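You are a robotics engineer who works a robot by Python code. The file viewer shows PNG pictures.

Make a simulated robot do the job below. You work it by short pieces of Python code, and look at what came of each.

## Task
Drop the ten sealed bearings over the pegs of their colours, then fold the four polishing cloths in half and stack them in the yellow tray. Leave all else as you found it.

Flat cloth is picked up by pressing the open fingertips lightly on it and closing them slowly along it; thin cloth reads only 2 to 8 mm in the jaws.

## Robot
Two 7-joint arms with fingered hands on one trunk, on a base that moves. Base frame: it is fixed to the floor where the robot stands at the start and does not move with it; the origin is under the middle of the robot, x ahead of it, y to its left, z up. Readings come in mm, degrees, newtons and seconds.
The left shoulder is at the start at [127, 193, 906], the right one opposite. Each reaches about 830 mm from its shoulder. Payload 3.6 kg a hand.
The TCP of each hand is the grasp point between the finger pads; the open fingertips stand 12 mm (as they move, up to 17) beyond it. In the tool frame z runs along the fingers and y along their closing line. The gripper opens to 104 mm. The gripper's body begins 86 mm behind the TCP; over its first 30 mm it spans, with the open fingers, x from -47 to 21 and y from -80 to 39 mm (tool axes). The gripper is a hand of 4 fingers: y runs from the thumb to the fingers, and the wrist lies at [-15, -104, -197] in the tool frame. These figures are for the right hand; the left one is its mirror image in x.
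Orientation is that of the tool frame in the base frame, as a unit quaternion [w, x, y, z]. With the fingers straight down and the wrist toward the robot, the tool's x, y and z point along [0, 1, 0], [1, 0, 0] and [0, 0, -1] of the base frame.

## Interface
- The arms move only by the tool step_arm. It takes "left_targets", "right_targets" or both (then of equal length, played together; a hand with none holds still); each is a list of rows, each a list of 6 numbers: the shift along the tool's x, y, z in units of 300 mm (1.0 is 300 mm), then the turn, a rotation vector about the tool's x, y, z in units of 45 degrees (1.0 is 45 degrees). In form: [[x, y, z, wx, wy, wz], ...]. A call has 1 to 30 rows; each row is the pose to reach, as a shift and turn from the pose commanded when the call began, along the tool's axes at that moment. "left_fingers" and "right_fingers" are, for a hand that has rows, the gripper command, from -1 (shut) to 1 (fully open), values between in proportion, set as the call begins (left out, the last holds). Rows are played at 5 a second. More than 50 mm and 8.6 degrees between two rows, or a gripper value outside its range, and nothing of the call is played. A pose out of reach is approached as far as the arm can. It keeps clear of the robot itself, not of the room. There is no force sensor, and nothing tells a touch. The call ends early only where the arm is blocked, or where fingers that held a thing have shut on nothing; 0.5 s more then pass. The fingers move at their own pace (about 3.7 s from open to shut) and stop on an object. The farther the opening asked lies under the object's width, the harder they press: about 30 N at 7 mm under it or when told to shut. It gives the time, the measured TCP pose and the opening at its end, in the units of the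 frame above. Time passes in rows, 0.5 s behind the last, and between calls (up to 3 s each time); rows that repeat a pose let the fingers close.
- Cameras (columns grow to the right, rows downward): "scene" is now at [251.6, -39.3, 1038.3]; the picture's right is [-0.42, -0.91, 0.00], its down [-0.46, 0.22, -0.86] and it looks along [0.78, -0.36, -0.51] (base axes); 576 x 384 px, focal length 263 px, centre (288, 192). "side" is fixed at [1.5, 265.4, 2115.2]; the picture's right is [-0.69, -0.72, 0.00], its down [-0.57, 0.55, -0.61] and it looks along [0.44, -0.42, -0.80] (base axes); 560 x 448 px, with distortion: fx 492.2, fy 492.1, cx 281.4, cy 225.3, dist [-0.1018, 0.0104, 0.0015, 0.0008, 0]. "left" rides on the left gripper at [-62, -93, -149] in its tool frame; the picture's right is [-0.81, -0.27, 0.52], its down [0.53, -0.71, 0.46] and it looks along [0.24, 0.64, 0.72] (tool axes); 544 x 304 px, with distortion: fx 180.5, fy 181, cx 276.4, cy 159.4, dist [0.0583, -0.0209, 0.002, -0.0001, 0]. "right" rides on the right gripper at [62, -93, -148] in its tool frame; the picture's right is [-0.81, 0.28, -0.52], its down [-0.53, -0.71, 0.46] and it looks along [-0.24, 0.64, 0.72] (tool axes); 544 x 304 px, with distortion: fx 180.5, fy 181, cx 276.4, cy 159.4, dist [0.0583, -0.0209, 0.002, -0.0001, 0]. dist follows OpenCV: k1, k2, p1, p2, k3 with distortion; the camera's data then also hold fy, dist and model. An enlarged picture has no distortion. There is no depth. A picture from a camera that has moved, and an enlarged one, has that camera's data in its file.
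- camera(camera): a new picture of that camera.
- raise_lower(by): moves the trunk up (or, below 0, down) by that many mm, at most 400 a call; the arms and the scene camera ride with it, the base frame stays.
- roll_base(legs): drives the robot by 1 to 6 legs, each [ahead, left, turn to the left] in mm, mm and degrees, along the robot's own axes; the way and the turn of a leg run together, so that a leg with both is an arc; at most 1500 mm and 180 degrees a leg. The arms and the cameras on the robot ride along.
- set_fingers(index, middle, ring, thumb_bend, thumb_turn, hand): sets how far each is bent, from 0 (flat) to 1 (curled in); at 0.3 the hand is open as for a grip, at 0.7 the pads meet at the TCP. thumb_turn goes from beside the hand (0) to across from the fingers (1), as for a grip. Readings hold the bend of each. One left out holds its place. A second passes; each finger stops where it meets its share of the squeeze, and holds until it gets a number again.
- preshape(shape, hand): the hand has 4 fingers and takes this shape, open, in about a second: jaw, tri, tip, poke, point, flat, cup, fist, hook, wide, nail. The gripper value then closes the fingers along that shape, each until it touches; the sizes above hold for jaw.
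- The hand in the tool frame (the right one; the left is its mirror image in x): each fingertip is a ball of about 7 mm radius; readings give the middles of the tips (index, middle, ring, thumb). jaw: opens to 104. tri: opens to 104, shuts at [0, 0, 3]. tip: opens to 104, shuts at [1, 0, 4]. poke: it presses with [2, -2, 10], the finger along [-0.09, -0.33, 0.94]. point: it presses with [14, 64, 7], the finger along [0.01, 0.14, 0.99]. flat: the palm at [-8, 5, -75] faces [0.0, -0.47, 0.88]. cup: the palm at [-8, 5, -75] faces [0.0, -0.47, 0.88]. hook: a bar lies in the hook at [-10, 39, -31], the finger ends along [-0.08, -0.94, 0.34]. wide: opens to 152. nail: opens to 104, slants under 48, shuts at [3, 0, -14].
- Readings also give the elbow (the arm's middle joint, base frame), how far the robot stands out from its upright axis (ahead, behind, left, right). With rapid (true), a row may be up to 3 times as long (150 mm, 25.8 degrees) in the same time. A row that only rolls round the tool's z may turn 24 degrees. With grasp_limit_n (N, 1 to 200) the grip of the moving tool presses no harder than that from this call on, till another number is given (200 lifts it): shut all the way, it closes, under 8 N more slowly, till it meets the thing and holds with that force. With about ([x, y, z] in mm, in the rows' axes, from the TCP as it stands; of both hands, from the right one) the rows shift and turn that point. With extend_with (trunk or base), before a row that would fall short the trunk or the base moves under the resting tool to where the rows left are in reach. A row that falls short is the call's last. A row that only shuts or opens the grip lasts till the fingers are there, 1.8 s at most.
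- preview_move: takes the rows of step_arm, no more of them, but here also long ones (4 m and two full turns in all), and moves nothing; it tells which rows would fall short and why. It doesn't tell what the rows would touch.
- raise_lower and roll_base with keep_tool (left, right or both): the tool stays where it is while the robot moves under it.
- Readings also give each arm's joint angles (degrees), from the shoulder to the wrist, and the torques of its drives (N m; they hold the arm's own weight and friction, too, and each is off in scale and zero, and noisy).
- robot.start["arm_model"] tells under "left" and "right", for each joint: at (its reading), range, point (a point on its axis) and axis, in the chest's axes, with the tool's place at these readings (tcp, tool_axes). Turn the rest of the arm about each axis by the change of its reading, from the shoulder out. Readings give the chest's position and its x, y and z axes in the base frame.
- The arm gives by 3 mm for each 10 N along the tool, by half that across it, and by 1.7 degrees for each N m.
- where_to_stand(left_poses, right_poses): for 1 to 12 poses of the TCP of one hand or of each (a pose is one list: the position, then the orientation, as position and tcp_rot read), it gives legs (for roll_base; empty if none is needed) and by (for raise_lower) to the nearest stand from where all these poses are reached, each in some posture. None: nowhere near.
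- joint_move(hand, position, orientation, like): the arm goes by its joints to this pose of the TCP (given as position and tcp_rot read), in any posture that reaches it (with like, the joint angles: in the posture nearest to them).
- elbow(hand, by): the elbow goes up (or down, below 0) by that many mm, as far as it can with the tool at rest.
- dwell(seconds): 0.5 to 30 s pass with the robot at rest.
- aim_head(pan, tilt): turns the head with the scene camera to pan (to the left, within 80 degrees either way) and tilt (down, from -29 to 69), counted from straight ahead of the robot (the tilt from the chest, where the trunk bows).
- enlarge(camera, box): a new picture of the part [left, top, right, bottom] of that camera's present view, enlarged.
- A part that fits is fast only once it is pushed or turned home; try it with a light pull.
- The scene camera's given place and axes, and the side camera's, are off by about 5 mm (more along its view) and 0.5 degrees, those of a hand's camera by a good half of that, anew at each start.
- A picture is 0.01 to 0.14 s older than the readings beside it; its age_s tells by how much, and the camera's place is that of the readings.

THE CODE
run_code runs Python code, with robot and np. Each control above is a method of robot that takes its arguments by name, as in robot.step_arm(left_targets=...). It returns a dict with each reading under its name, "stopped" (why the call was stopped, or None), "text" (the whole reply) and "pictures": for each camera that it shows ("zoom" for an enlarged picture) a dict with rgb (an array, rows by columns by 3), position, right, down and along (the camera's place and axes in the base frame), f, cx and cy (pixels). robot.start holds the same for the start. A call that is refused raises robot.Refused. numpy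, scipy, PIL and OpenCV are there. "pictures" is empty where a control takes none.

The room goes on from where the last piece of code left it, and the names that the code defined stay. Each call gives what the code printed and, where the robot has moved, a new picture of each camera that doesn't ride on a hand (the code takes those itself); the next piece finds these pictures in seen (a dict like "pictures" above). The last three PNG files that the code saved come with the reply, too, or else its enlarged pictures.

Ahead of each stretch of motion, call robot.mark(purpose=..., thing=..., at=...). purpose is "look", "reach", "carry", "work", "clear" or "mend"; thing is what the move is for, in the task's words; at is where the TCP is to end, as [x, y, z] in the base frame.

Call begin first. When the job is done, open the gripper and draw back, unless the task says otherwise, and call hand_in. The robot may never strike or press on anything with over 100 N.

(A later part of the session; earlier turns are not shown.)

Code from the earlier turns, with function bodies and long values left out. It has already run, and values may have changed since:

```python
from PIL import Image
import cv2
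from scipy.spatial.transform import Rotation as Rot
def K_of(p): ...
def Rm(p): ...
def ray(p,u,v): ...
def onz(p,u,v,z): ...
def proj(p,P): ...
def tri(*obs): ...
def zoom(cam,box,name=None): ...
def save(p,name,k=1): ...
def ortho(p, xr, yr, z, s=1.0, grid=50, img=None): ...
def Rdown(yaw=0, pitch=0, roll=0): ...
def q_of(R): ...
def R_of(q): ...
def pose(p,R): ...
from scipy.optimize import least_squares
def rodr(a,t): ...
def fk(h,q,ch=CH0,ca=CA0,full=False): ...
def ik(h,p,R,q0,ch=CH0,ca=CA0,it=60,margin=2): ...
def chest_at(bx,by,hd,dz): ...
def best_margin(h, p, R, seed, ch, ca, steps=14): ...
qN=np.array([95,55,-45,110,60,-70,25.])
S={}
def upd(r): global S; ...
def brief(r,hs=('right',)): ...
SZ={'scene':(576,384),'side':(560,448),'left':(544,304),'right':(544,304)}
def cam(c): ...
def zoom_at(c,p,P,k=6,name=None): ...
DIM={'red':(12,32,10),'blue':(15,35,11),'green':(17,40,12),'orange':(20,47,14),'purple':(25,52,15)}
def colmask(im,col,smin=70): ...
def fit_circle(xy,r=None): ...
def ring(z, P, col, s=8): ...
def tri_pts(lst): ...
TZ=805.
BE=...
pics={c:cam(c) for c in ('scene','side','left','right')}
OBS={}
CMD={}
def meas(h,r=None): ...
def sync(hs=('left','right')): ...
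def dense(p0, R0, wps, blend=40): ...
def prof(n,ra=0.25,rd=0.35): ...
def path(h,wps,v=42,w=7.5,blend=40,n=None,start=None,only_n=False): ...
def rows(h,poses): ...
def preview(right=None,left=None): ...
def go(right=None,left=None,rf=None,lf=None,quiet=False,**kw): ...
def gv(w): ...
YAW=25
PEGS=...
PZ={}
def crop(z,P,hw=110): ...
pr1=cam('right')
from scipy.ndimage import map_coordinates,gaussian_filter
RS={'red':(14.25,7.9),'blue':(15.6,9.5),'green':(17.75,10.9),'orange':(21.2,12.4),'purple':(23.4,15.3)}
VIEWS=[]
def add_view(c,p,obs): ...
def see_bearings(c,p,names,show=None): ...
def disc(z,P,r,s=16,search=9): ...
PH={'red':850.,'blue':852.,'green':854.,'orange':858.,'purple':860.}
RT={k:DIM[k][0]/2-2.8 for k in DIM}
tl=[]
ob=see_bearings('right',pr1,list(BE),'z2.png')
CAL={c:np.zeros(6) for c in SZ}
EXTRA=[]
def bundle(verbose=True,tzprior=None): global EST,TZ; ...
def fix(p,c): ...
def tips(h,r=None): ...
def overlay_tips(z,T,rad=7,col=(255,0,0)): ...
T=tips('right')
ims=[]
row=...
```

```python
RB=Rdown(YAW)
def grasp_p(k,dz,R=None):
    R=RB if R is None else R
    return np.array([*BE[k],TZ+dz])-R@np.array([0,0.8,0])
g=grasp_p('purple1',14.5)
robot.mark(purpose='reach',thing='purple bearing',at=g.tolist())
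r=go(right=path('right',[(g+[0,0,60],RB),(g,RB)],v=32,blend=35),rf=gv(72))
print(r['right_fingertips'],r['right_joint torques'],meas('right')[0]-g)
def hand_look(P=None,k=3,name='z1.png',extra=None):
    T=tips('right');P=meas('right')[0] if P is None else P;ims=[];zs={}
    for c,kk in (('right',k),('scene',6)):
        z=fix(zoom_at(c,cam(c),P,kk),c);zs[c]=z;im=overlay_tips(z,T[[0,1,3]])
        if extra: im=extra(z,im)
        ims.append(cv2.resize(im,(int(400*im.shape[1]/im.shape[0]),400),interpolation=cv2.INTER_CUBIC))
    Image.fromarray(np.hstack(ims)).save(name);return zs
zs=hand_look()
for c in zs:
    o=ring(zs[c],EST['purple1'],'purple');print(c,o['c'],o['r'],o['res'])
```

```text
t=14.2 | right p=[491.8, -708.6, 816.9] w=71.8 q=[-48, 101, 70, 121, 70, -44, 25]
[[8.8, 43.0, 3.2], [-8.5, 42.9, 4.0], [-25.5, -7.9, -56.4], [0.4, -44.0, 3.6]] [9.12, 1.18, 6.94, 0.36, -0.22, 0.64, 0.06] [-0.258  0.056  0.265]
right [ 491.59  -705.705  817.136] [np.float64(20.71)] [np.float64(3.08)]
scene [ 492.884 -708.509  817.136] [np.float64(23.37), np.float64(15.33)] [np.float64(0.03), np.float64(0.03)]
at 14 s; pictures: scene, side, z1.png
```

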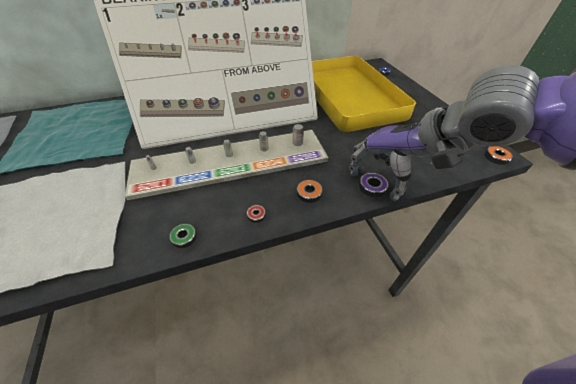

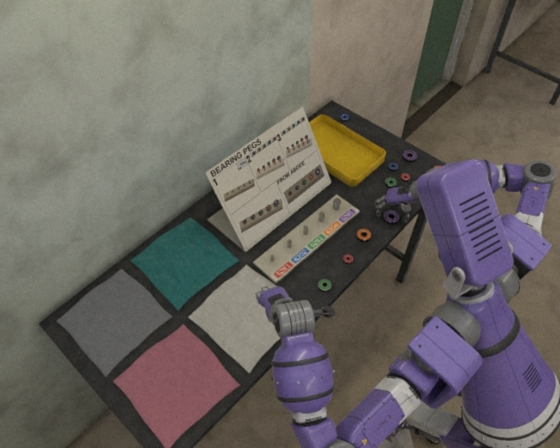

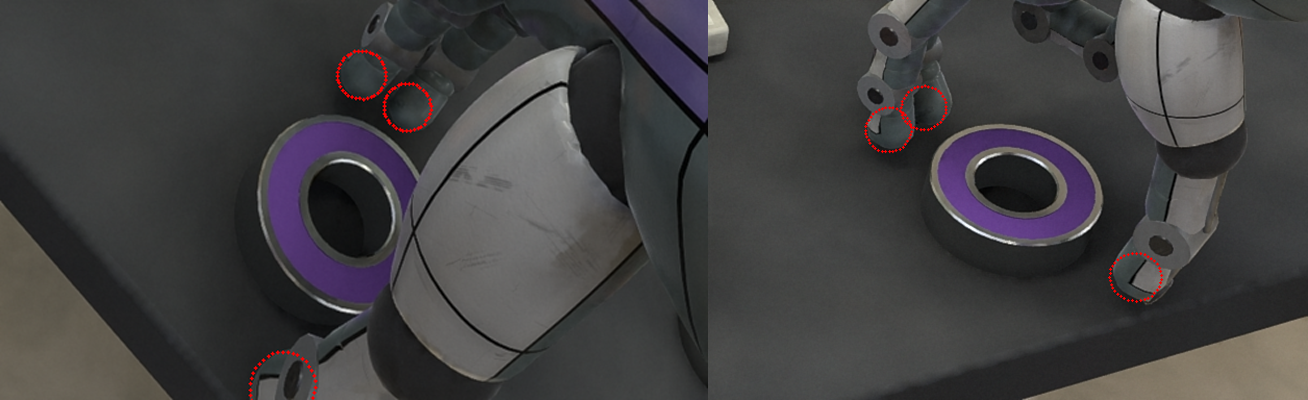

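```python
def ring2(z,P,col,s=8,search=8):
    ro,ri=RS[col];R=ro+search+3
    im=ortho(z,(P[0]-R,P[0]+R),(P[1]-R,P[1]+R),P[2],s,0)
    m=colmask(im,col).astype(np.float32)
    k=int((ro+2)*s);yy,xx=np.mgrid[-k:k+1,-k:k+1];rr=np.hypot(xx,yy)/s
    Tm=((rr<ro)&(rr>ri))*1.0-(((rr>ro)&(rr<ro+2))|(rr<ri))*1.0
    sc=cv2.matchTemplate(m,Tm.astype(np.float32),cv2.TM_CCORR);i,j=np.unravel_index(sc.argmax(),sc.shape)
    c=np.array([i+k,j+k],float)/s;sca=1.
    cs,_=cv2.findContours(m.astype(np.uint8),cv2.RETR_LIST,cv2.CHAIN_APPROX_NONE)
    if not cs: return None
    E=np.vstack([x[:,0,::-1] for x in cs])/s;a=np.r_[c,ro,ri]
    for tol in (1.0,0.5,0.25):
        d=np.linalg.norm(E-a[:2],axis=1);A=E[np.abs(d-a[2])<tol];Bq=E[np.abs(d-a[3])<tol]
        if len(A)<30 or len(Bq)<20: return None
        f=lambda a:np.r_[np.linalg.norm(A-a[:2],axis=1)-a[2],np.linalg.norm(Bq-a[:2],axis=1)-a[3]]
        a=least_squares(f,a,loss='soft_l1',f_scale=0.1).x
    cov=(len(A)+len(Bq))/(2*np.pi*(ro+ri)*s*0.9)
    vis=im.copy()
    for r_ in a[2:]: cv2.circle(vis,(int(a[1]*s),int(a[0]*s)),int(r_*s),(255,255,0),1)
    return dict(c=np.array([P[0]+R-a[0],P[1]+R-a[1],P[2]]),r=a[2:],cov=cov,res=np.median(np.abs(f(a))),im=vis)
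o=ring2(zs['right'],EST['purple1'],'purple');print(o['c'],o['r'],o['cov'],o['res'])
g=grasp_p('purple1',12.8)
r=go(right=[(g,RB)]*4,rf=-1,grasp_limit_n=15)
print(r['right_fingertips'],r['right_bend'],meas('right')[0]-g)
zs=hand_look()
for c in zs:
    o=ring2(zs[c],EST['purple1'],'purple');print(c,o['c'],o['r'],o['cov'],o['res'])
```

```text
[ 492.912 -708.388  817.136] [23.558 15.168] 0.7299742221915095 0.06519028557458206
t=15.5 | right p=[492.0, -708.4, 815.4] w=47.6 q=[-48, 101, 70, 121, 70, -44, 25]
[[9.2, 30.0, 5.1], [-8.9, 30.1, 4.1], [-24.7, -7.2, -56.4], [0.1, -33.3, 3.0]] [0.52, 0.52, 0.95, 0.51, 1.0] [-0.058  0.256  0.465]
right [ 491.237 -709.098  817.136] [23.529 15.155] 0.6819946958502836 0.06305338456429777
scene [ 491.192 -709.137  817.136] [23.36  15.311] 0.9875785838569014 0.07814590388969833
at 15 s; pictures: scene, side, z1.png
```

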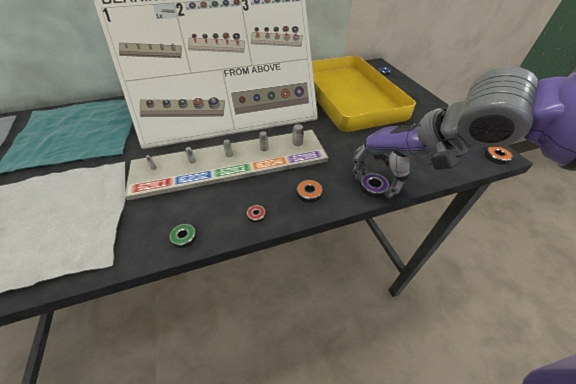

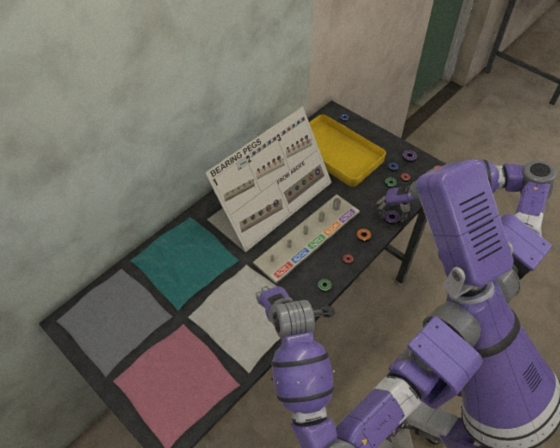

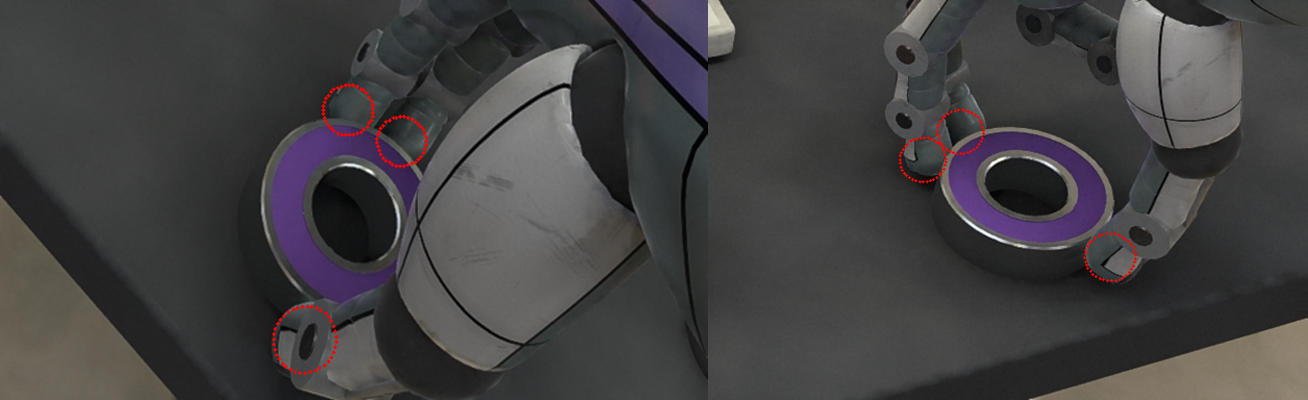

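```python
def held_tool(zs,col,Pguess):
    # centre of the held bearing's top face from both cameras
    lst=[];out={}
    for c in zs:
        o=ring2(zs[c],Pguess,col)
        if o is not None and o['cov']>0.25: lst.append((zs[c]['position'],o['c']));out[c]=o
    for c,o in out.items(): print('   ',c,o['c'].round(2),o['r'].round(2),'cov %.2f res %.2f'%(o['cov'],o['res']))
    if len(lst)==2:
        X,e=tri_pts(lst);print('    stereo',X.round(2),e.round(2));return X,out
    return (lst[0][1] if lst else None),out
p,R=meas('right');OFF=R.T@(np.array([491.2,-709.1,817.14])-p);print(OFF)
def hover_p(col,off,gap=8,R=None):
    R=RB if R is None else R
    return np.array([*PEGS[col],PH[col]+gap+DIM[col][2]])-R@off
hv=hover_p('purple',OFF)
robot.mark(purpose='carry',thing='purple bearing',at=hv.tolist())
p0=CMD['right'][0]
r=go(right=path('right',[(np.array([p0[0],p0[1],hv[2]+12]),RB),(hv+[0,0,22],RB),(hv,RB)],v=36,blend=[45,25]))
print(r['right_fingertips'],meas('right')[0]-hv)
p,R=meas('right');Pg=p+R@OFF
zs=hand_look(Pg-[0,0,15],k=2.5)
X,out=held_tool(zs,'purple',Pg);print(X-np.r_[PEGS['purple'],PH['purple']])
```

```text
[-0.296 -1.021 -1.74 ]
t=17.9 | right p=[648.6, -599.4, 879.9] w=42.4 q=[-45, 136, 75, 88, 84, -48, 24]
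[[9.0, 27.9, 4.4], [-9.1, 27.8, 4.0], [-25.2, -4.3, -66.1], [-0.4, -31.8, 3.5]] [0.195 1.036 0.716]
    right [ 647.81 -599.73  881.64] [23.39 15.16] cov 0.66 res 0.05
    scene [ 646.83 -599.56  881.64] [23.26 15.19] cov 0.52 res 0.08
    stereo [ 648.54 -599.97  880.56] [0.12 0.12]
[ 0.937  1.167 22.639]
at 18 s; pictures: scene, side, z1.png
```

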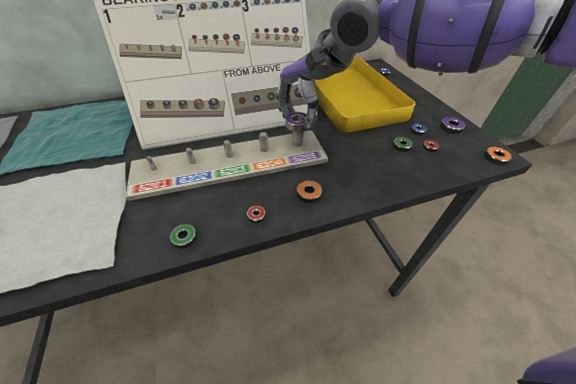

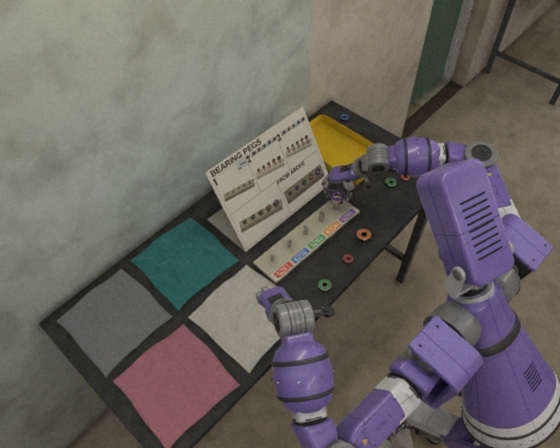

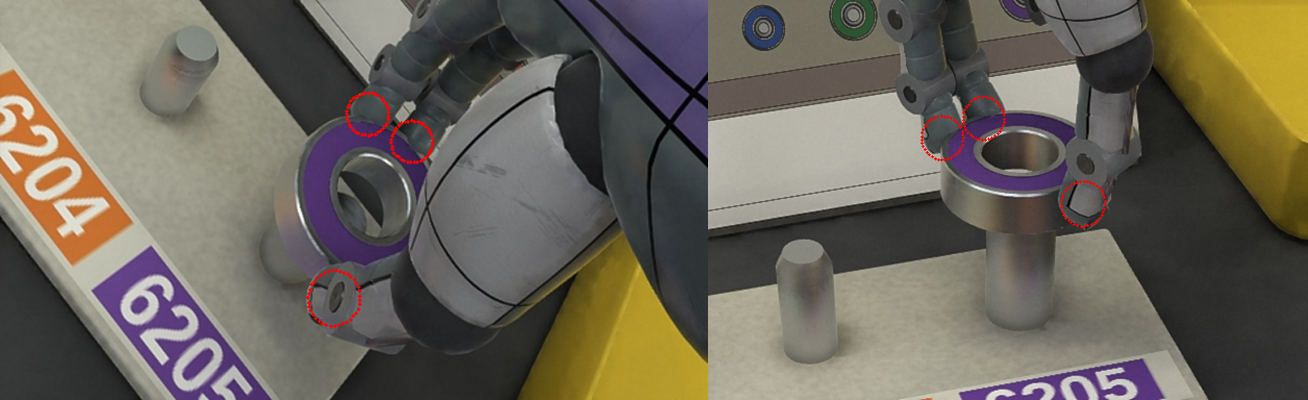

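```python
for c in zs:
    P=np.r_[PEGS['orange'],PH['orange']];o=disc(zs[c],P,6.8,search=3);print(c,o['c']-P,o['r'],o['res'])
pa=fix(zoom_at('scene',cam('scene'),[600,-560,815],5),'scene');pb=zs['right']
for zz in np.arange(811,819,1.):
    a=ortho(pa,(580,612),(-615,-520),zz,4,0).astype(float);b=ortho(pb,(580,612),(-615,-520),zz,4,0).astype(float)
    a=a[...,2]+a[...,1];b=b[...,2]+b[...,1];m=(a>0)&(b>0)
    print(zz,np.corrcoef(a[m],b[m])[0,1].round(3))
```

```text
right [ 0.944 -0.248  0.   ] 6.784585192302169 0.041910349637041655
scene [ 0.181 -0.173  0.   ] 6.834157870038655 0.04007835225837164
811.0 0.096
812.0 0.148
813.0 0.333
814.0 0.601
815.0 0.875
816.0 0.846
817.0 0.552
818.0 0.258
at 18 s; pictures: 124_zoom.png
```

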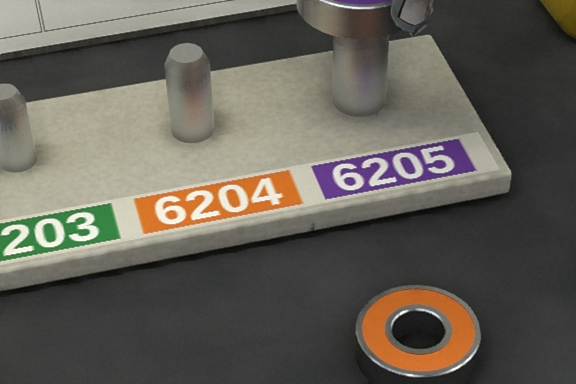

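```python
BZ=814.1
def lower_rows(p0,corr,depth,R=None,first=(4,9,14,20)):
    R=RB if R is None else R
    zs_=[z for z in first if z<depth-3];rest=depth-zs_[-1];n=int(np.ceil(rest/9))
    zs_+=list(zs_[-1]+rest*np.arange(1,n+1)/n)
    return [(p0+np.r_[corr,-z],R) for z in zs_]
p0=CMD['right'][0].copy();depth=(881.5-15)-(BZ+3)
robot.mark(purpose='carry',thing='purple bearing',at=(p0-[0,0,depth]).tolist())
r=go(right=lower_rows(p0,np.array([0.8,-1.1]),depth))
print(r['right_fingertips'],meas('right')[0]-CMD['right'][0],r['right_joint torques'])
p,R=meas('right');Pg=p+R@OFF
zs=hand_look(Pg,k=2.5)
X,out=held_tool(zs,'purple',Pg)
```

```text
t=19.8 | right p=[649.5, -600.9, 830.2] w=42.4 q=[-49, 137, 72, 87, 80, -42, 26]
[[9.0, 27.9, 4.4], [-9.1, 27.8, 4.0], [-25.2, -4.3, -66.1], [-0.4, -31.8, 3.5]] [0.295 0.636 0.416] [17.7, 0.66, 7.91, -1.15, -0.26, 0.84, 0.08]
    right [ 648.68 -601.17  831.94] [23.42 15.35] cov 0.51 res 0.05
    scene [ 648.   -601.33  831.94] [23.42 15.48] cov 0.50 res 0.08
    stereo [ 649.06 -601.44  831.25] [0.21 0.21]
at 20 s; pictures: scene, side, z1.png
```

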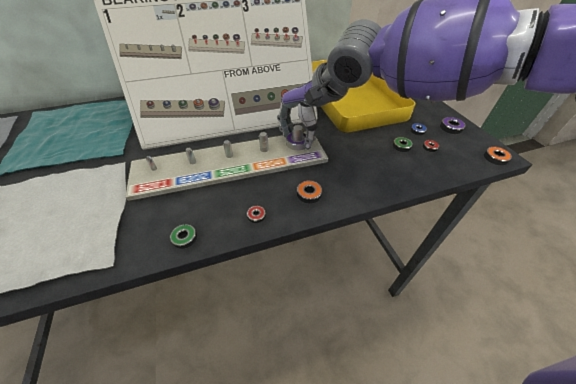

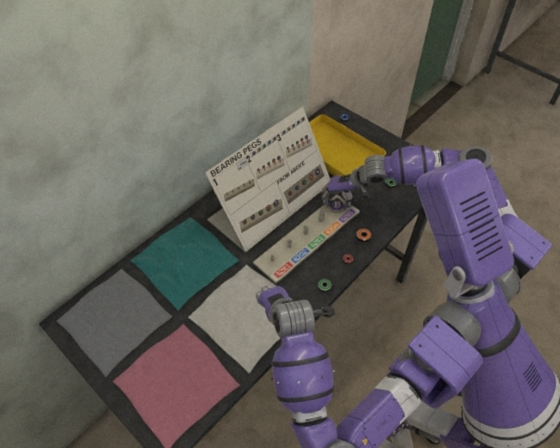

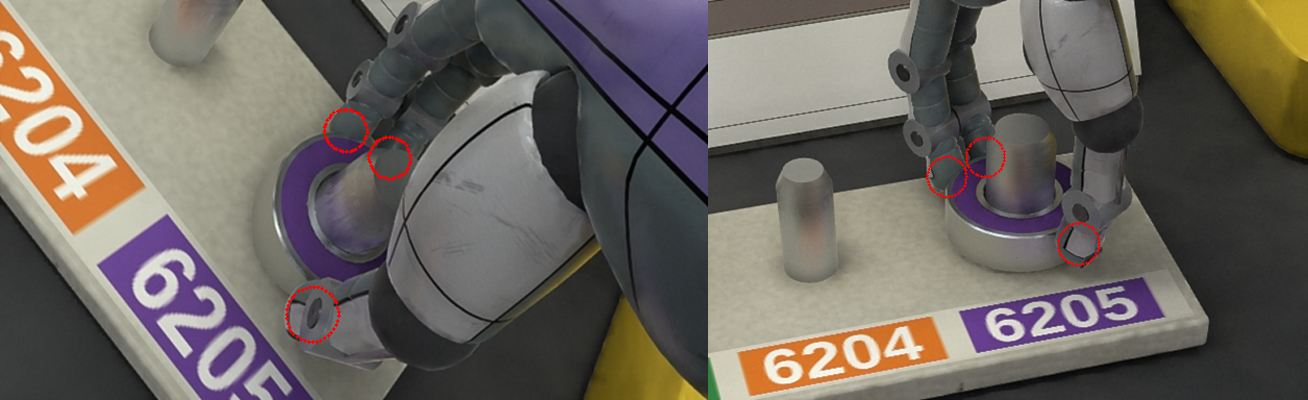

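```python
def coarse(h,wps): 
    return [(np.array(p,float),R) for p,R in wps]
for tgt in ([(648,-600,900),(509,-584,900),(509,-584,815),(509,-584,890),(646,-525,890),(646,-525,830)],
            [(648,-600,900),(483,-478,900),(483,-478,815),(483,-478,890),(642,-298,890),(642,-298,830),(642,-298,890),(468,-354,880),(468,-354,815)]):
    r=robot.preview_move(right_targets=rows('right',[(np.array(p,float),RB) for p in tgt]));print(r['text'])
ch=np.array(S['chest position']);ca=np.array(S['chest axes']).T
print(S['right_elbow'])
for pt in [(646,-525,830),(644,-450,830),(642,-298,830),(468,-354,815),(483,-478,815),(628,-991,815),(505,-1010,815)]:
    a=best_margin('right',pt,RB,S['right_joint angles'],ch,ca);b=best_margin('right',pt,RB,qN,ch,ca)
    print(pt,round(a[0]),a[1].round(),fk('right',a[1],ch,ca,True)[2][3].round(),'|',round(b[0]),b[1].round(),fk('right',b[1],ch,ca,True)[2][3].round())
```

```text
every row is in reach
right fingertips at the last pose, as now bent (base frame): [[667.0, -505.0, 827.0], [675.0, -521.0, 827.0], [653.0, -549.0, 897.0], [618.0, -538.0, 828.0]]
right hand would fall short: row 5, 6, 7, 8, 9 (row 5: joint 2 at its end (1 is at the shoulder); short by 191.0 mm and 0.0 degrees; another posture of the arm reaches the last pose; with extend_with the robot looks for a place from which the rows are in reach)
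right fingertips at the last pose, as now bent (base frame): [[489.0, -334.0, 812.0], [497.0, -350.0, 812.0], [475.0, -378.0, 881.0], [440.0, -367.0, 812.0]]
[335.0, -828.0, 1091.0]
(646, -525, 830) 3 [-60. 144.  88.  87.  67. -54.  35.] [ 359. -792. 1050.] | 55 [112.  35. -79.  87.  62. -60.  31.] [ 356. -790. 1018.]
(644, -450, 830) -1 [-54. 147.  79.  89.  65. -50.  48.] [ 366. -780. 1072.] | 48 [121.  25. -93.  84.  63. -56.  42.] [ 384. -739. 1051.]
(642, -298, 830) -1 [-66. 147. 103.  94.  46. -61.  55.] [ 363. -780. 1028.] | 22 [119.  -1. -91.  62.  60. -59.  46.] [ 399. -600. 1044.]
(468, -354, 815) -1 [-66. 147.  87. 124.  41. -63.  75.] [ 362. -780. 1020.] | 29 [ 140.   11. -117.  115.   53.  -59.   96.] [ 391. -669. 1144.]
(483, -478, 815) 8 [-58. 139.  81. 126.  47. -66.  70.] [ 343. -817. 1055.] | 18 [ 146.   33. -127.  126.   47.  -50.   88.] [ 351. -783. 1156.]
(628, -991, 815) -1 [-63. 134.  86.   8. 135. -69. -72.] [ 324. -839. 1038.] | -1 [114.  44. -40.   5.  82. -72. -72.] [ 327. -837. 1051.]
(505, -1010, 815) 28 [-34. 100.  49.  61. 136. -53. -62.] [ 167. -939. 1081.] | 52 [ 76.  79. -40.  61. 111. -63. -53.] [ 158. -938. 1028.]
at 20 s; pictures: scene, side
```

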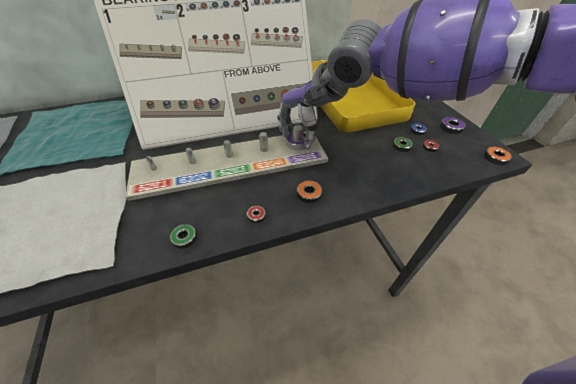

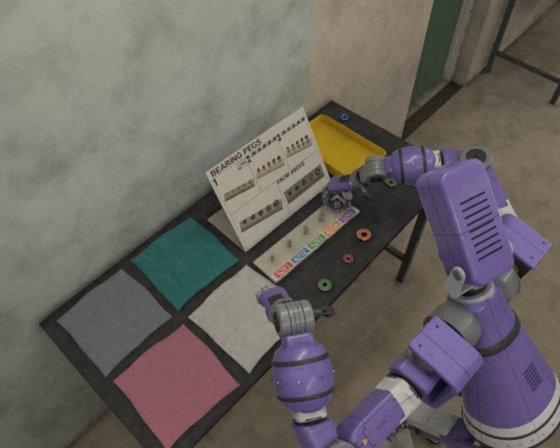

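```python
qa,_=ik('right',np.array([610,-640,920.]),RB,S['right_joint angles'],ch,ca)
for tgt,yw in [((505,-1010,900),10),((509,-584,900),25),((594,-833,900),15)]:
  for sd in ([76,79,-40,61,111,-63,-53],[60,75,-20,90,100,-70,-20],[100,60,-60,110,60,-70,40]):
    qb,e=ik('right',np.array(tgt,float),Rdown(yw),sd,ch,ca)
    tr=np.array([fk('right',qa+(qb-qa)*t,ch,ca)[0] for t in np.linspace(0,1,9)])
    tl_=[np.degrees(np.arccos(-fk('right',qa+(qb-qa)*t,ch,ca)[1][2,2])) for t in np.linspace(0,1,9)]
    print(tgt,qb.round(),round(e,1),'tilt',round(max(tl_)));print(tr.round().T)
```

```text
(505, -1010, 900) [ 82.  86. -39.  73. 101. -64. -27.] 0.1 tilt 14
[[  610.   615.   598.   567.   530.   501.   486.   488.   505.]
 [ -640.  -743.  -840.  -922.  -984. -1022. -1036. -1030. -1010.]
 [  920.   955.   986.  1003.  1000.   980.   951.   921.   900.]]
(505, -1010, 900) [ 61.  81. -10.  73.  93. -70. -26.] 0.3 tilt 14
[[  610.   616.   602.   574.   541.   511.   493.   491.   505.]
 [ -640.  -740.  -833.  -912.  -974. -1014. -1032. -1030. -1010.]
 [  920.   956.   986.  1003.  1002.   985.   957.   926.   900.]]
(505, -1010, 900) [ 96.  87. -54.  73. 102. -63. -27.] 0.1 tilt 15
[[  610.   614.   594.   558.   519.   489.   477.   484.   505.]
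 [ -640.  -748.  -850.  -936.  -998. -1033. -1043. -1032. -1010.]
 [  920.   958.   991.  1008.  1002.   977.   945.   916.   900.]]
(509, -584, 900) [ 91.  50. -44. 124.  60. -87.  34.] 0.0 tilt 10
[[ 610.  589.  549.  508.  484.  482.  495.  508.  509.]
 [-640. -753. -838. -881. -878. -833. -759. -670. -584.]
 [ 920.  944.  949.  931.  897.  868.  857.  871.  900.]]
(509, -584, 900) [ 87.  48. -39. 124.  59. -90.  32.] 0.0 tilt 10
[[ 610.  588.  547.  505.  480.  478.  491.  506.  509.]
 [-640. -755. -841. -885. -882. -837. -763. -673. -584.]
 [ 920.  944.  948.  928.  894.  864.  853.  867.  900.]]
(509, -584, 900) [104.  56. -60. 124.  64. -78.  39.] 0.0 tilt 9
[[ 610.  591.  553.  514.  493.  493.  504.  512.  509.]
 [-640. -751. -834. -875. -869. -821. -745. -660. -584.]
 [ 920.  946.  953.  935.  903.  876.  867.  878.  900.]]
(594, -833, 900) [ 94.  67. -43.  88.  78. -70.  -1.] 0.1 tilt 12
[[ 610.  610.  584.  547.  519.  511.  526.  558.  594.]
 [-640. -758. -860. -935. -974. -977. -948. -896. -833.]
 [ 920.  960.  986.  987.  964.  930.  900.  888.  900.]]
(594, -833, 900) [ 85.  62. -29.  88.  72. -77.  -3.] 0.1 tilt 13
[[ 610.  610.  583.  546.  515.  506.  521.  554.  594.]
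 [-640. -761. -864. -940. -981. -985. -956. -902. -833.]
 [ 920.  962.  989.  990.  967.  932.  901.  888.  900.]]
(594, -833, 900) [102.  70. -56.  88.  82. -66.  -0.] 0.0 tilt 12
[[ 610.  609.  583.  546.  518.  511.  528.  559.  594.]
 [-640. -758. -861. -936. -973. -973. -942. -890. -833.]
 [ 920.  959.  985.  985.  961.  926.  897.  887.  900.]]
at 20 s; pictures: none, as the robot has not moved
```

```python
p0=CMD['right'][0].copy()
robot.mark(purpose='clear',thing='purple bearing',at=[620,-630,920])
r=go(right=[(p0,RB)]*3+path('right',[(p0+[0,0,60],RB),(np.array([620,-630,920.]),RB)],v=36,blend=25),rf=gv(66))
R2=Rdown(10);g=grasp_p('orange2',12.8,R2)
robot.mark(purpose='reach',thing='orange bearing',at=g.tolist())
r=upd(robot.joint_move(hand='right',position=(g+[0,0,65]).tolist(),orientation=q_of(R2),like=[80,82,-38,70,101,-64,-27]));brief(r)
CMD['right']=(g+[0,0,65],R2);print(meas('right')[0]-CMD['right'][0],r['right_elbow'],r['chest position'])
p=fix(cam('right'),'right');z=fix(zoom_at('right',p,EST['orange2'],4),'right');o=ring2(z,EST['orange2'],'orange');print(o['c']-EST['orange2'],o['r'],o['cov'])
sc=fix(cam('scene'),'scene');z=fix(zoom_at('scene',sc,[645,-560,830],4,'z1.png'),'scene')
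o=ring2(z,np.r_[PEGS['purple'],BZ+15],'purple');print(o['c'],o['r'],o['cov']);P=np.r_[PEGS['orange'],PH['orange']];print(disc(z,P,6.8,search=3)['c']-P)
```

```text
t=22.7 | right p=[619.8, -629.4, 920.6] w=66.4 q=[-40, 129, 76, 95, 86, -53, 22]
t=26.8 | right p=[504.9, -1009.5, 879.9] w=66.4 q=[68, 85, -28, 74, 101, -61, -28]
[ 0.652  0.605 -0.035] [132.0, -945.0, 1055.0] [70.5, -442.7, 1084.2]
[-0.13  -1.073  0.   ] [21.395 12.284] 0.9986656895399186
[ 650.334 -602.041  829.1  ] [23.386 15.462] 0.77738256369534
[ 0.375 -0.096  0.   ]
at 27 s; pictures: scene, side, z1.png
```

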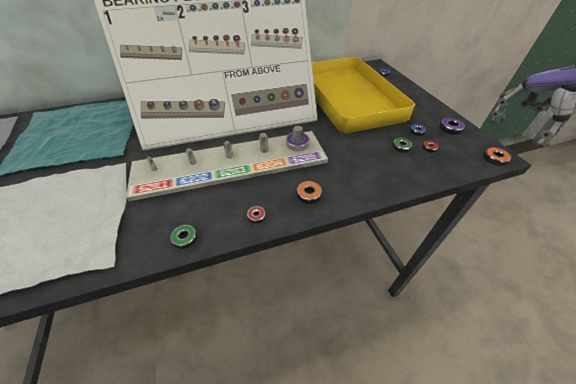

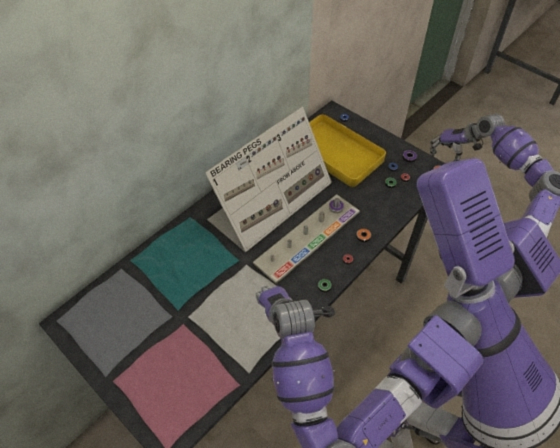

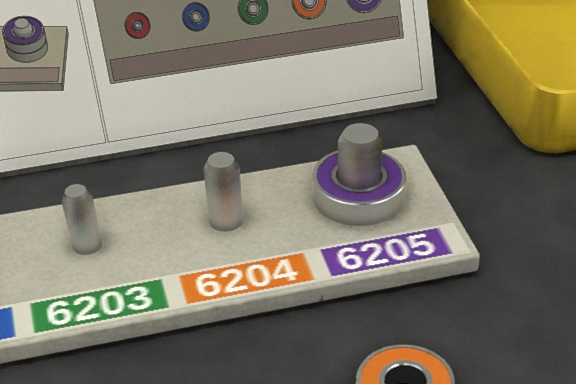

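```python
BZ=815.0
ONPEG={k:0 for k in DIM};ONPEG['purple']=1
def close_on(k,R):
    global OFF
    col=k[:-1]
    r=go(right=[(CMD['right'][0],R)]*3,rf=-1,grasp_limit_n=15)
    p,Rr=meas('right');P=np.array([*BE[k],TZ+DIM[col][2]])
    z=fix(zoom_at('right',cam('right'),P,3),'right');o=ring2(z,P,col)
    T=np.array(r['right_fingertips']);print('  tips',T[[0,1,3]].tolist())
    if o is None or r['right_width']<DIM[col][1]-14 or r['right_width']>DIM[col][1]+3: 
        hand_look();raise RuntimeError('grip?')
    OFF=Rr.T@(o['c']-p);print('  off',OFF.round(2),'cov %.2f'%o['cov'],o['r'].round(2))
def carry(k,R1,via=None):
    col=k[:-1];hv=hover_p(col,OFF,R=R1);p0,R0=CMD['right']
    robot.mark(purpose='carry',thing=col+' bearing',at=hv.tolist())
    top=max(hv[2]+18,895)
    d=hv-p0;d[2]=0;d/=np.linalg.norm(d)
    wps=[(np.array([p0[0],p0[1],top-10])+12*d,R0)]+(via or [])+[(np.array([hv[0],hv[1],top]),R1),(hv,R1)]
    return go(right=path('right',wps,v=44,blend=[45]+[60]*len(via or [])+[30]))
def check_hover(col,name='z1.png'):
    p,R=meas('right');Pg=p+R@OFF;lst=[];ims=[]
    for c in ('right','scene'):
        pc=fix(cam(c),c);z=fix(zoom_at(c,pc,Pg-[0,0,10],3.2 if c=='right' else 6),c)
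        o=ring2(z,Pg,col,search=5);ims.append(cv2.resize(z['rgb'],(int(400*z['rgb'].shape[1]/z['rgb'].shape[0]),400),interpolation=cv2.INTER_CUBIC))
        # reference: other peg tops
        ds=[]
        for k2 in sorted(PEGS,key=lambda q:np.linalg.norm(PEGS[q]-PEGS[col]))[1:3]:
            P=np.r_[PEGS[k2],PH[k2]];u,v=proj(pc,P)[0]
            if not(10<u<SZ[c][0]-10 and 10<v<SZ[c][1]-10): continue
            q=disc(fix(zoom_at(c,pc,P,6),c),P,DIM[k2][0]/2-3.15,search=3)
            if q['res']<0.12 and abs(q['r']-(DIM[k2][0]/2-3.15))<0.2: ds.append(q['c']-P)
        dd=np.mean(ds,0) if ds else np.zeros(3)
        if o is not None:
            print('  ',c,'bearing-peg',(o['c']-dd-np.r_[PEGS[col],PH[col]]).round(2),'cov %.2f'%o['cov'],o['r'].round(2),'ref',np.round(ds,2).tolist())
            if o['cov']>0.25: lst.append((z['position']-dd,o['c']-dd))
    Image.fromarray(np.hstack(ims)).save(name)
    if len(lst)==2:
        X,e=tri_pts(lst);X1=lst[0][1]
        print('   stereo',(X-np.r_[PEGS[col],PH[col]]).round(2),e.round(2));X=0.6*X+0.4*X1
    else: X=lst[0][1]
    err=X-np.r_[PEGS[col],PH[col]];se=meas('right')[0]-CMD['right'][0]
    print('   err',err.round(2),'servo',se.round(2));return err,se
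g=grasp_p('orange2',12.6,R2)+[0,-0.8,0]
r=go(right=path('right',[(g,R2)],v=28))
close_on('orange2',R2)
carry('orange2',RB)
err,se=check_hover('orange')
```

```text
t=27.9 | right p=[504.1, -1010.8, 814.7] w=66.4 q=[60, 84, -30, 72, 105, -52, -32]
t=30.1 | right p=[504.1, -1010.8, 814.9] w=37.8 q=[60, 84, -30, 72, 105, -51, -32]
  tips [[9.4, 25.5, 4.0], [-9.7, 24.6, 3.9], [0.7, -29.5, 2.3]]
  off [ 0.02 -1.11 -1.24] cov 0.75 [21.4  12.24]
t=34.0 | right p=[647.3, -524.8, 876.1] w=37.2 q=[98, 27, -50, 88, 51, -80, 19]
   right bearing-peg [-3.29  2.63 21.47] cov 0.68 [21.31 12.33] ref [[1.67, -0.58, 0.0], [1.51, -0.85, 0.0]]
   scene bearing-peg [-3.96  2.37 21.47] cov 0.48 [21.55 12.59] ref [[0.23, 0.04, 0.0], [0.23, -0.08, 0.0]]
   stereo [-2.7   2.37 20.62] [0.17 0.17]
   err [-2.94  2.47 20.96] servo [ 0.1   0.14 -0.53]
at 34 s; pictures: scene, side, z1.png
```

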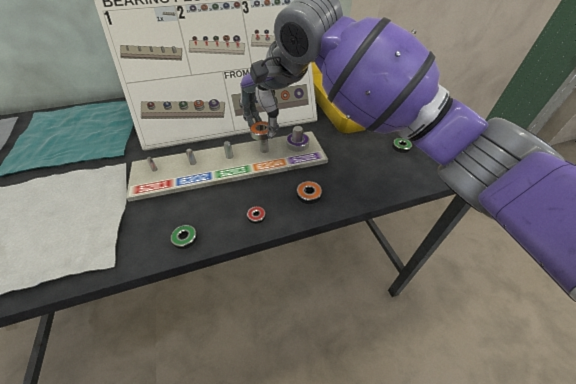

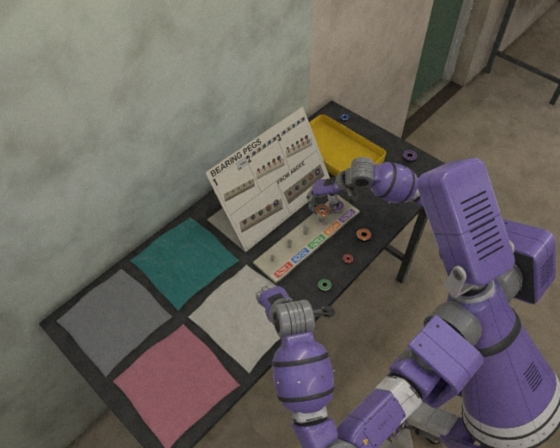

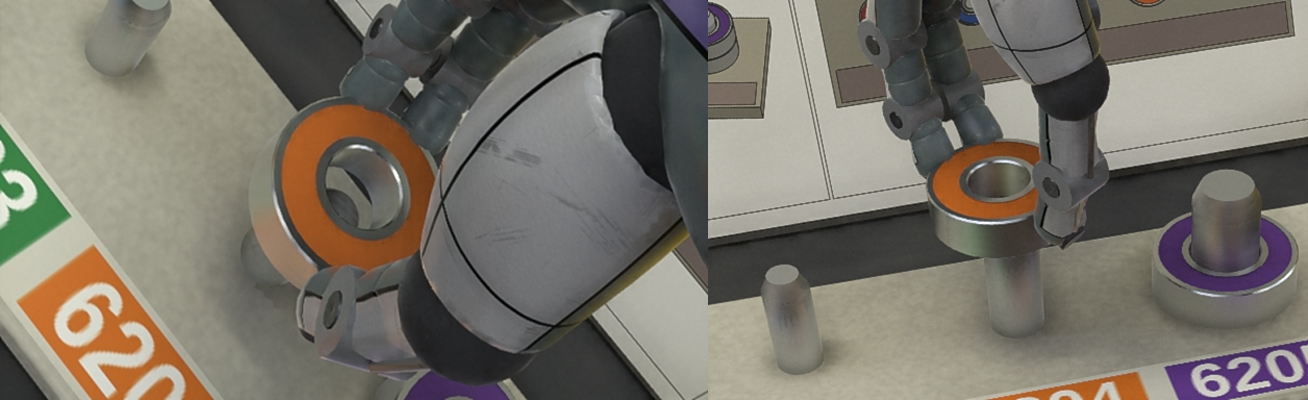

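```python
def pose_held(col,Pg):
    # 3D circle fit (centre, tilt) from the hand and head cameras
    data=[]
    for c in ('right','scene'):
        pc=fix(cam(c),c);z=fix(zoom_at(c,pc,Pg,3.5 if c=='right' else 6),c)
        o=ring2(z,Pg,col,search=6)
        if o is None: continue
        s=8;R=RS[col][0]+4;P=o['c']
        m=colmask(ortho(z,(P[0]-R,P[0]+R),(P[1]-R,P[1]+R),P[2],s,0),col).astype(np.uint8)
        cs,_=cv2.findContours(m,cv2.RETR_LIST,cv2.CHAIN_APPROX_NONE);E=np.vstack([x[:,0,::-1] for x in cs])/s
        E=np.c_[P[0]+R-E[:,0],P[1]+R-E[:,1],np.full(len(E),P[2])];d=np.linalg.norm(E-P,axis=1)
        data.append((c,z['position'],[E[np.abs(d-r_)<1.2] for r_ in o['r']],o))
    out={}
    for c,o_,Es,o in data:
        def f(a):
            n=np.array([a[2],a[3],1.]);n/=np.linalg.norm(n);C=np.r_[a[:2],Pg[2]];res=[]
            for E,r_ in zip(Es,a[4:]):
                D=E-o_;t=((C-o_)@n)/(D@n);X=o_+D*t[:,None];res.append(np.linalg.norm(X-C,axis=1)-r_)
            return np.concatenate(res)
        s_=least_squares(f,np.r_[o['c'][:2],0,0,o['r']],loss='cauchy',f_scale=0.08)
        out[c]=np.degrees(s_.x[2:4]);print('   tilt',c,out[c].round(1),s_.x[4:].round(2))
    return out
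p,R=meas('right');pose_held('orange',p+R@OFF);print(S['right_fingertips'],Rot.from_matrix(R@RB.T).as_rotvec(degrees=True))
```

```text
tilt right [-0.5  1.8] [21.24 12.33]
   tilt scene [-0.2  1.4] [21.34 12.23]
[[9.4, 25.5, 4.0], [-8.8, 23.5, 4.2], [-24.5, -3.7, -66.3], [-0.4, -28.7, 2.3]] [-0.026 -0.255  0.163]
at 34 s; pictures: 156_zoom.png, 158_zoom.png
```

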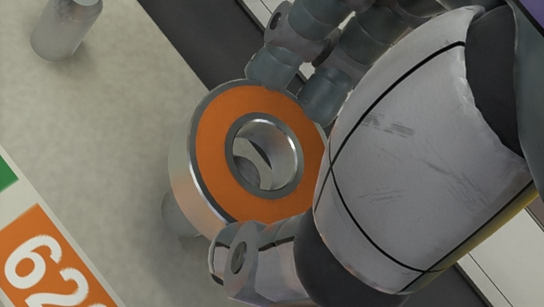

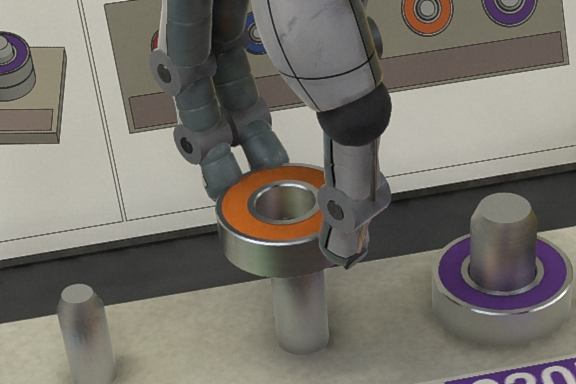

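```python
def lower(col,err,se,gap=2.5):
    p0,R=CMD['right'];B_=DIM[col][2]
    depth=(PH[col]+err[2]-B_)-(BZ+ONPEG[col]*B_+gap)
    corr=-err[:2]+0.5*se[:2]
    robot.mark(purpose='carry',thing=col+' bearing',at=(p0+np.r_[corr,-depth]).tolist())
    r=go(right=lower_rows(p0,corr,depth,R,first=(2,7,13,20)))
    p,Rr=meas('right');print('   servo',(p-CMD['right'][0]).round(2),r['right_fingertips'])
    Pg=np.r_[PEGS[col],BZ+(ONPEG[col]+1)*B_+gap];ims=[];lst=[]
    for c in ('right','scene'):
        z=fix(zoom_at(c,cam(c),Pg,3.2 if c=='right' else 6),c);o=ring2(z,Pg,col,search=5)
        ims.append(cv2.resize(z['rgb'],(int(300*z['rgb'].shape[1]/z['rgb'].shape[0]),300),interpolation=cv2.INTER_CUBIC))
        if o is not None: print('  ',c,(o['c']-Pg).round(2),'cov %.2f'%o['cov']);lst.append(np.linalg.norm(o['c']-Pg) if o['cov']>0.2 else 99)
    Image.fromarray(np.hstack(ims)).save('z2.png')
    if not lst or min(lst)>4: raise RuntimeError('not down on the peg?')
    ONPEG[col]+=1
def release_and_reach(col,k,R1,dz=12.4,via=None,stop=0):
    p0,R0=CMD['right'];c2=k[:-1];g=grasp_p(k,dz,R1)+[0,0,stop]
    w=max(DIM[col][1]+9,DIM[c2][1]+18);wait=3
    robot.mark(purpose='reach',thing=c2+' bearing',at=g.tolist())
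    top=895.
    wps=[(np.array([p0[0],p0[1],top]),R0)]+(via or [])+[(np.array([g[0],g[1],top-12]),R1),(g,R1)]
    return go(right=[(p0,R0)]*wait+path('right',wps,v=44,blend=[22]+[60]*len(via or [])+[40]),rf=gv(w))
lower('orange',err,se)
```

```text
t=35.8 | right p=[650.3, -527.0, 831.4] w=37.2 q=[94, 28, -50, 86, 48, -74, 18]
   servo [0.11 0.34 0.1 ] [[9.4, 25.5, 4.0], [-8.8, 23.5, 4.2], [-24.5, -3.7, -66.3], [0.3, -29.0, 3.3]]
   right [ 1.78 -0.08  0.  ] cov 0.53
   scene [0.28 0.82 0.  ] cov 0.47
at 36 s; pictures: scene, side, z2.png
```

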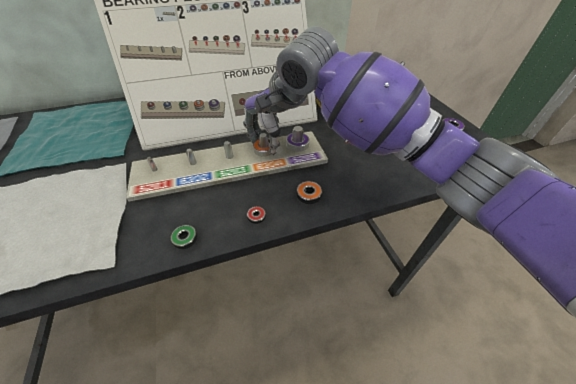

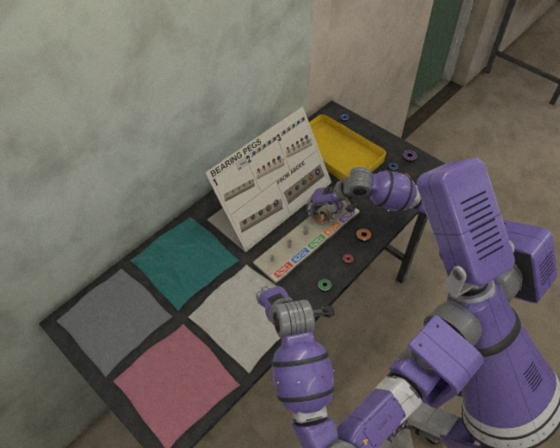

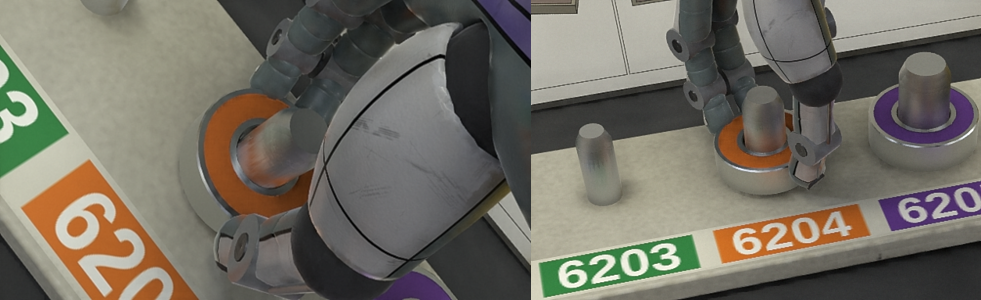

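```python
R3=Rdown(-12)
print(best_margin('right',(628,-991,815),R3,[76,79,-40,61,111,-63,-53],ch,ca))
release_and_reach('orange','purple2',R3,dz=12.6)
pt_r=fix(cam('right'),'right');pt_s=fix(cam('scene'),'scene')
close_on('purple2',R3)
carry('purple2',RB)
err,se=check_hover('purple')
```

```text
(np.float64(52.696915389785445), array([ 94.882,  61.334, -49.436,  54.697,  70.546, -56.439,   0.156]))
t=41.5 | right p=[627.0, -990.6, 814.4] w=71.4 q=[87, 57, -32, 55, 61, -61, -2]
t=43.6 | right p=[627.0, -990.8, 814.8] w=42.0 q=[87, 57, -32, 55, 61, -61, -2]
  tips [[8.5, 28.6, 3.7], [-9.5, 29.8, 4.1], [0.1, -30.1, 3.6]]
  off [-1.5   0.58 -2.34] cov 0.64 [23.6  15.14]
t=46.9 | right p=[646.5, -600.0, 878.5] w=41.8 q=[96, 36, -45, 88, 56, -79, 12]
   right bearing-peg [-1.49  0.37 22.91] cov 0.60 [23.52 15.15] ref [[1.38, -0.72, 0.0], [1.53, -0.76, 0.0]]
   scene bearing-peg [-1.53  0.39 22.91] cov 0.54 [22.95 15.24] ref [[0.15, -0.07, 0.0], [0.09, 0.01, 0.0]]
   stereo [-1.46  0.37 22.87] [0. 0.]
   err [-1.47  0.37 22.88] servo [ 0.06  0.02 -0.09]
at 47 s; pictures: scene, side, z1.png
```

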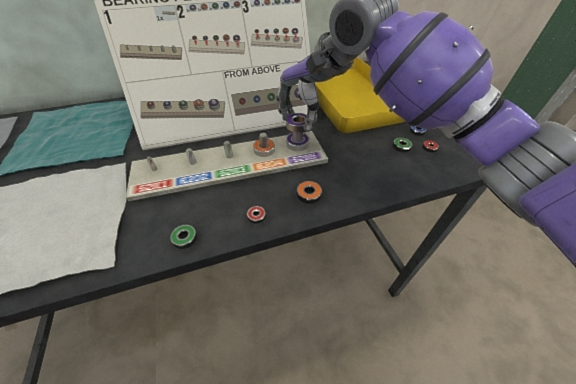

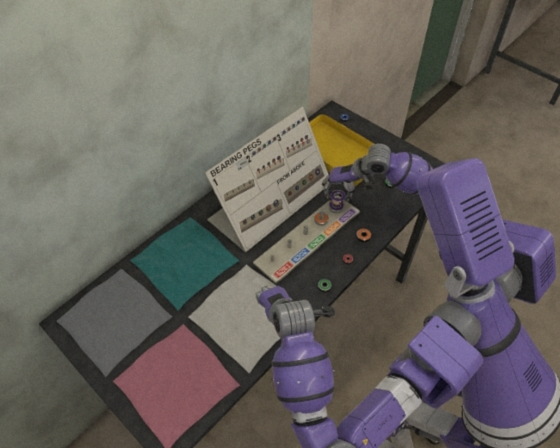

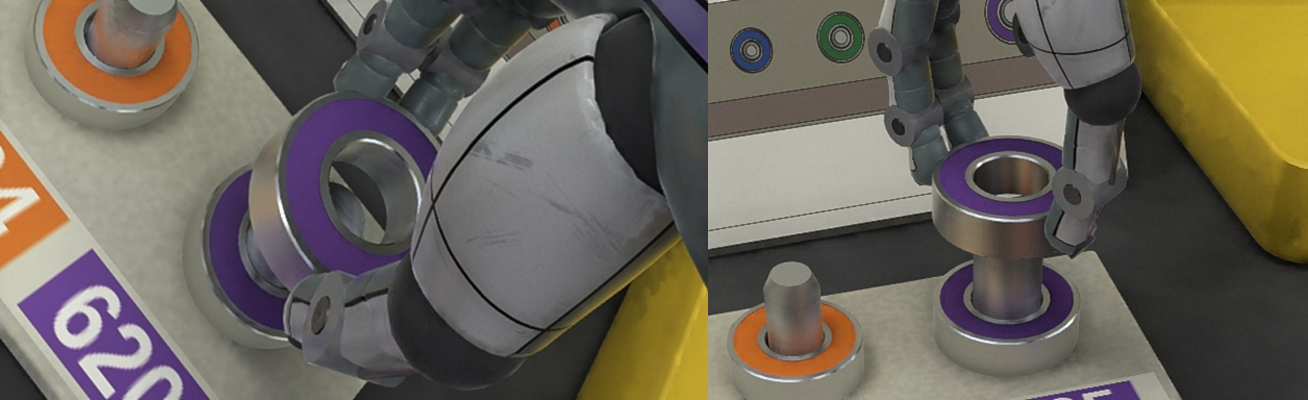

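```python
_hp=hover_p
def hover_p(col,off,gap=8,R=None): return _hp(col,off,gap,R)+[1.5,-0.7,0]
lower('purple',err,se)
R3=Rdown(15)
release_and_reach('purple','green2',R3,dz=12.2)
close_on('green2',R3)
carry('green2',RB)
err,se=check_hover('green')
```

```text
t=48.5 | right p=[648.0, -599.9, 844.7] w=43.6 q=[93, 36, -46, 88, 55, -74, 12]
   servo [ 0.06  0.48 -0.58] [[8.9, 27.9, 3.6], [-7.9, 28.8, 3.3], [-25.1, -3.9, -65.3], [0.1, -30.1, 3.6]]
   right [ 0.67 -0.84  0.  ] cov 0.58
   scene [-0.18 -0.3   0.  ] cov 0.57
t=52.5 | right p=[593.3, -834.2, 814.7] w=62.0 q=[75, 63, -33, 86, 72, -63, -4]
t=54.7 | right p=[593.2, -834.0, 814.5] w=30.4 q=[75, 63, -33, 87, 71, -63, -4]
  tips [[8.1, 20.5, 4.0], [-9.3, 20.5, 4.6], [-0.1, -26.0, 3.0]]
  off [-0.77 -1.77  0.36] cov 0.72 [17.9  10.82]
t=57.9 | right p=[646.9, -448.6, 871.8] w=30.4 q=[100, 17, -53, 83, 45, -80, 26]
   right bearing-peg [-0.83  0.21 19.39] cov 0.71 [17.89 10.82] ref [[1.61, -0.82, 0.0], [1.77, -0.55, 0.0]]
   scene bearing-peg [-1.33  0.33 19.39] cov 0.48 [17.67 10.63] ref [[0.11, -0.17, 0.0], [0.13, -0.17, 0.0]]
   stereo [-0.5   0.25 18.87] [0.11 0.11]
   err [-0.64  0.23 19.08] servo [-0.4   0.34 -0.61]
at 58 s; pictures: scene, side, z2.png, z1.png
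```

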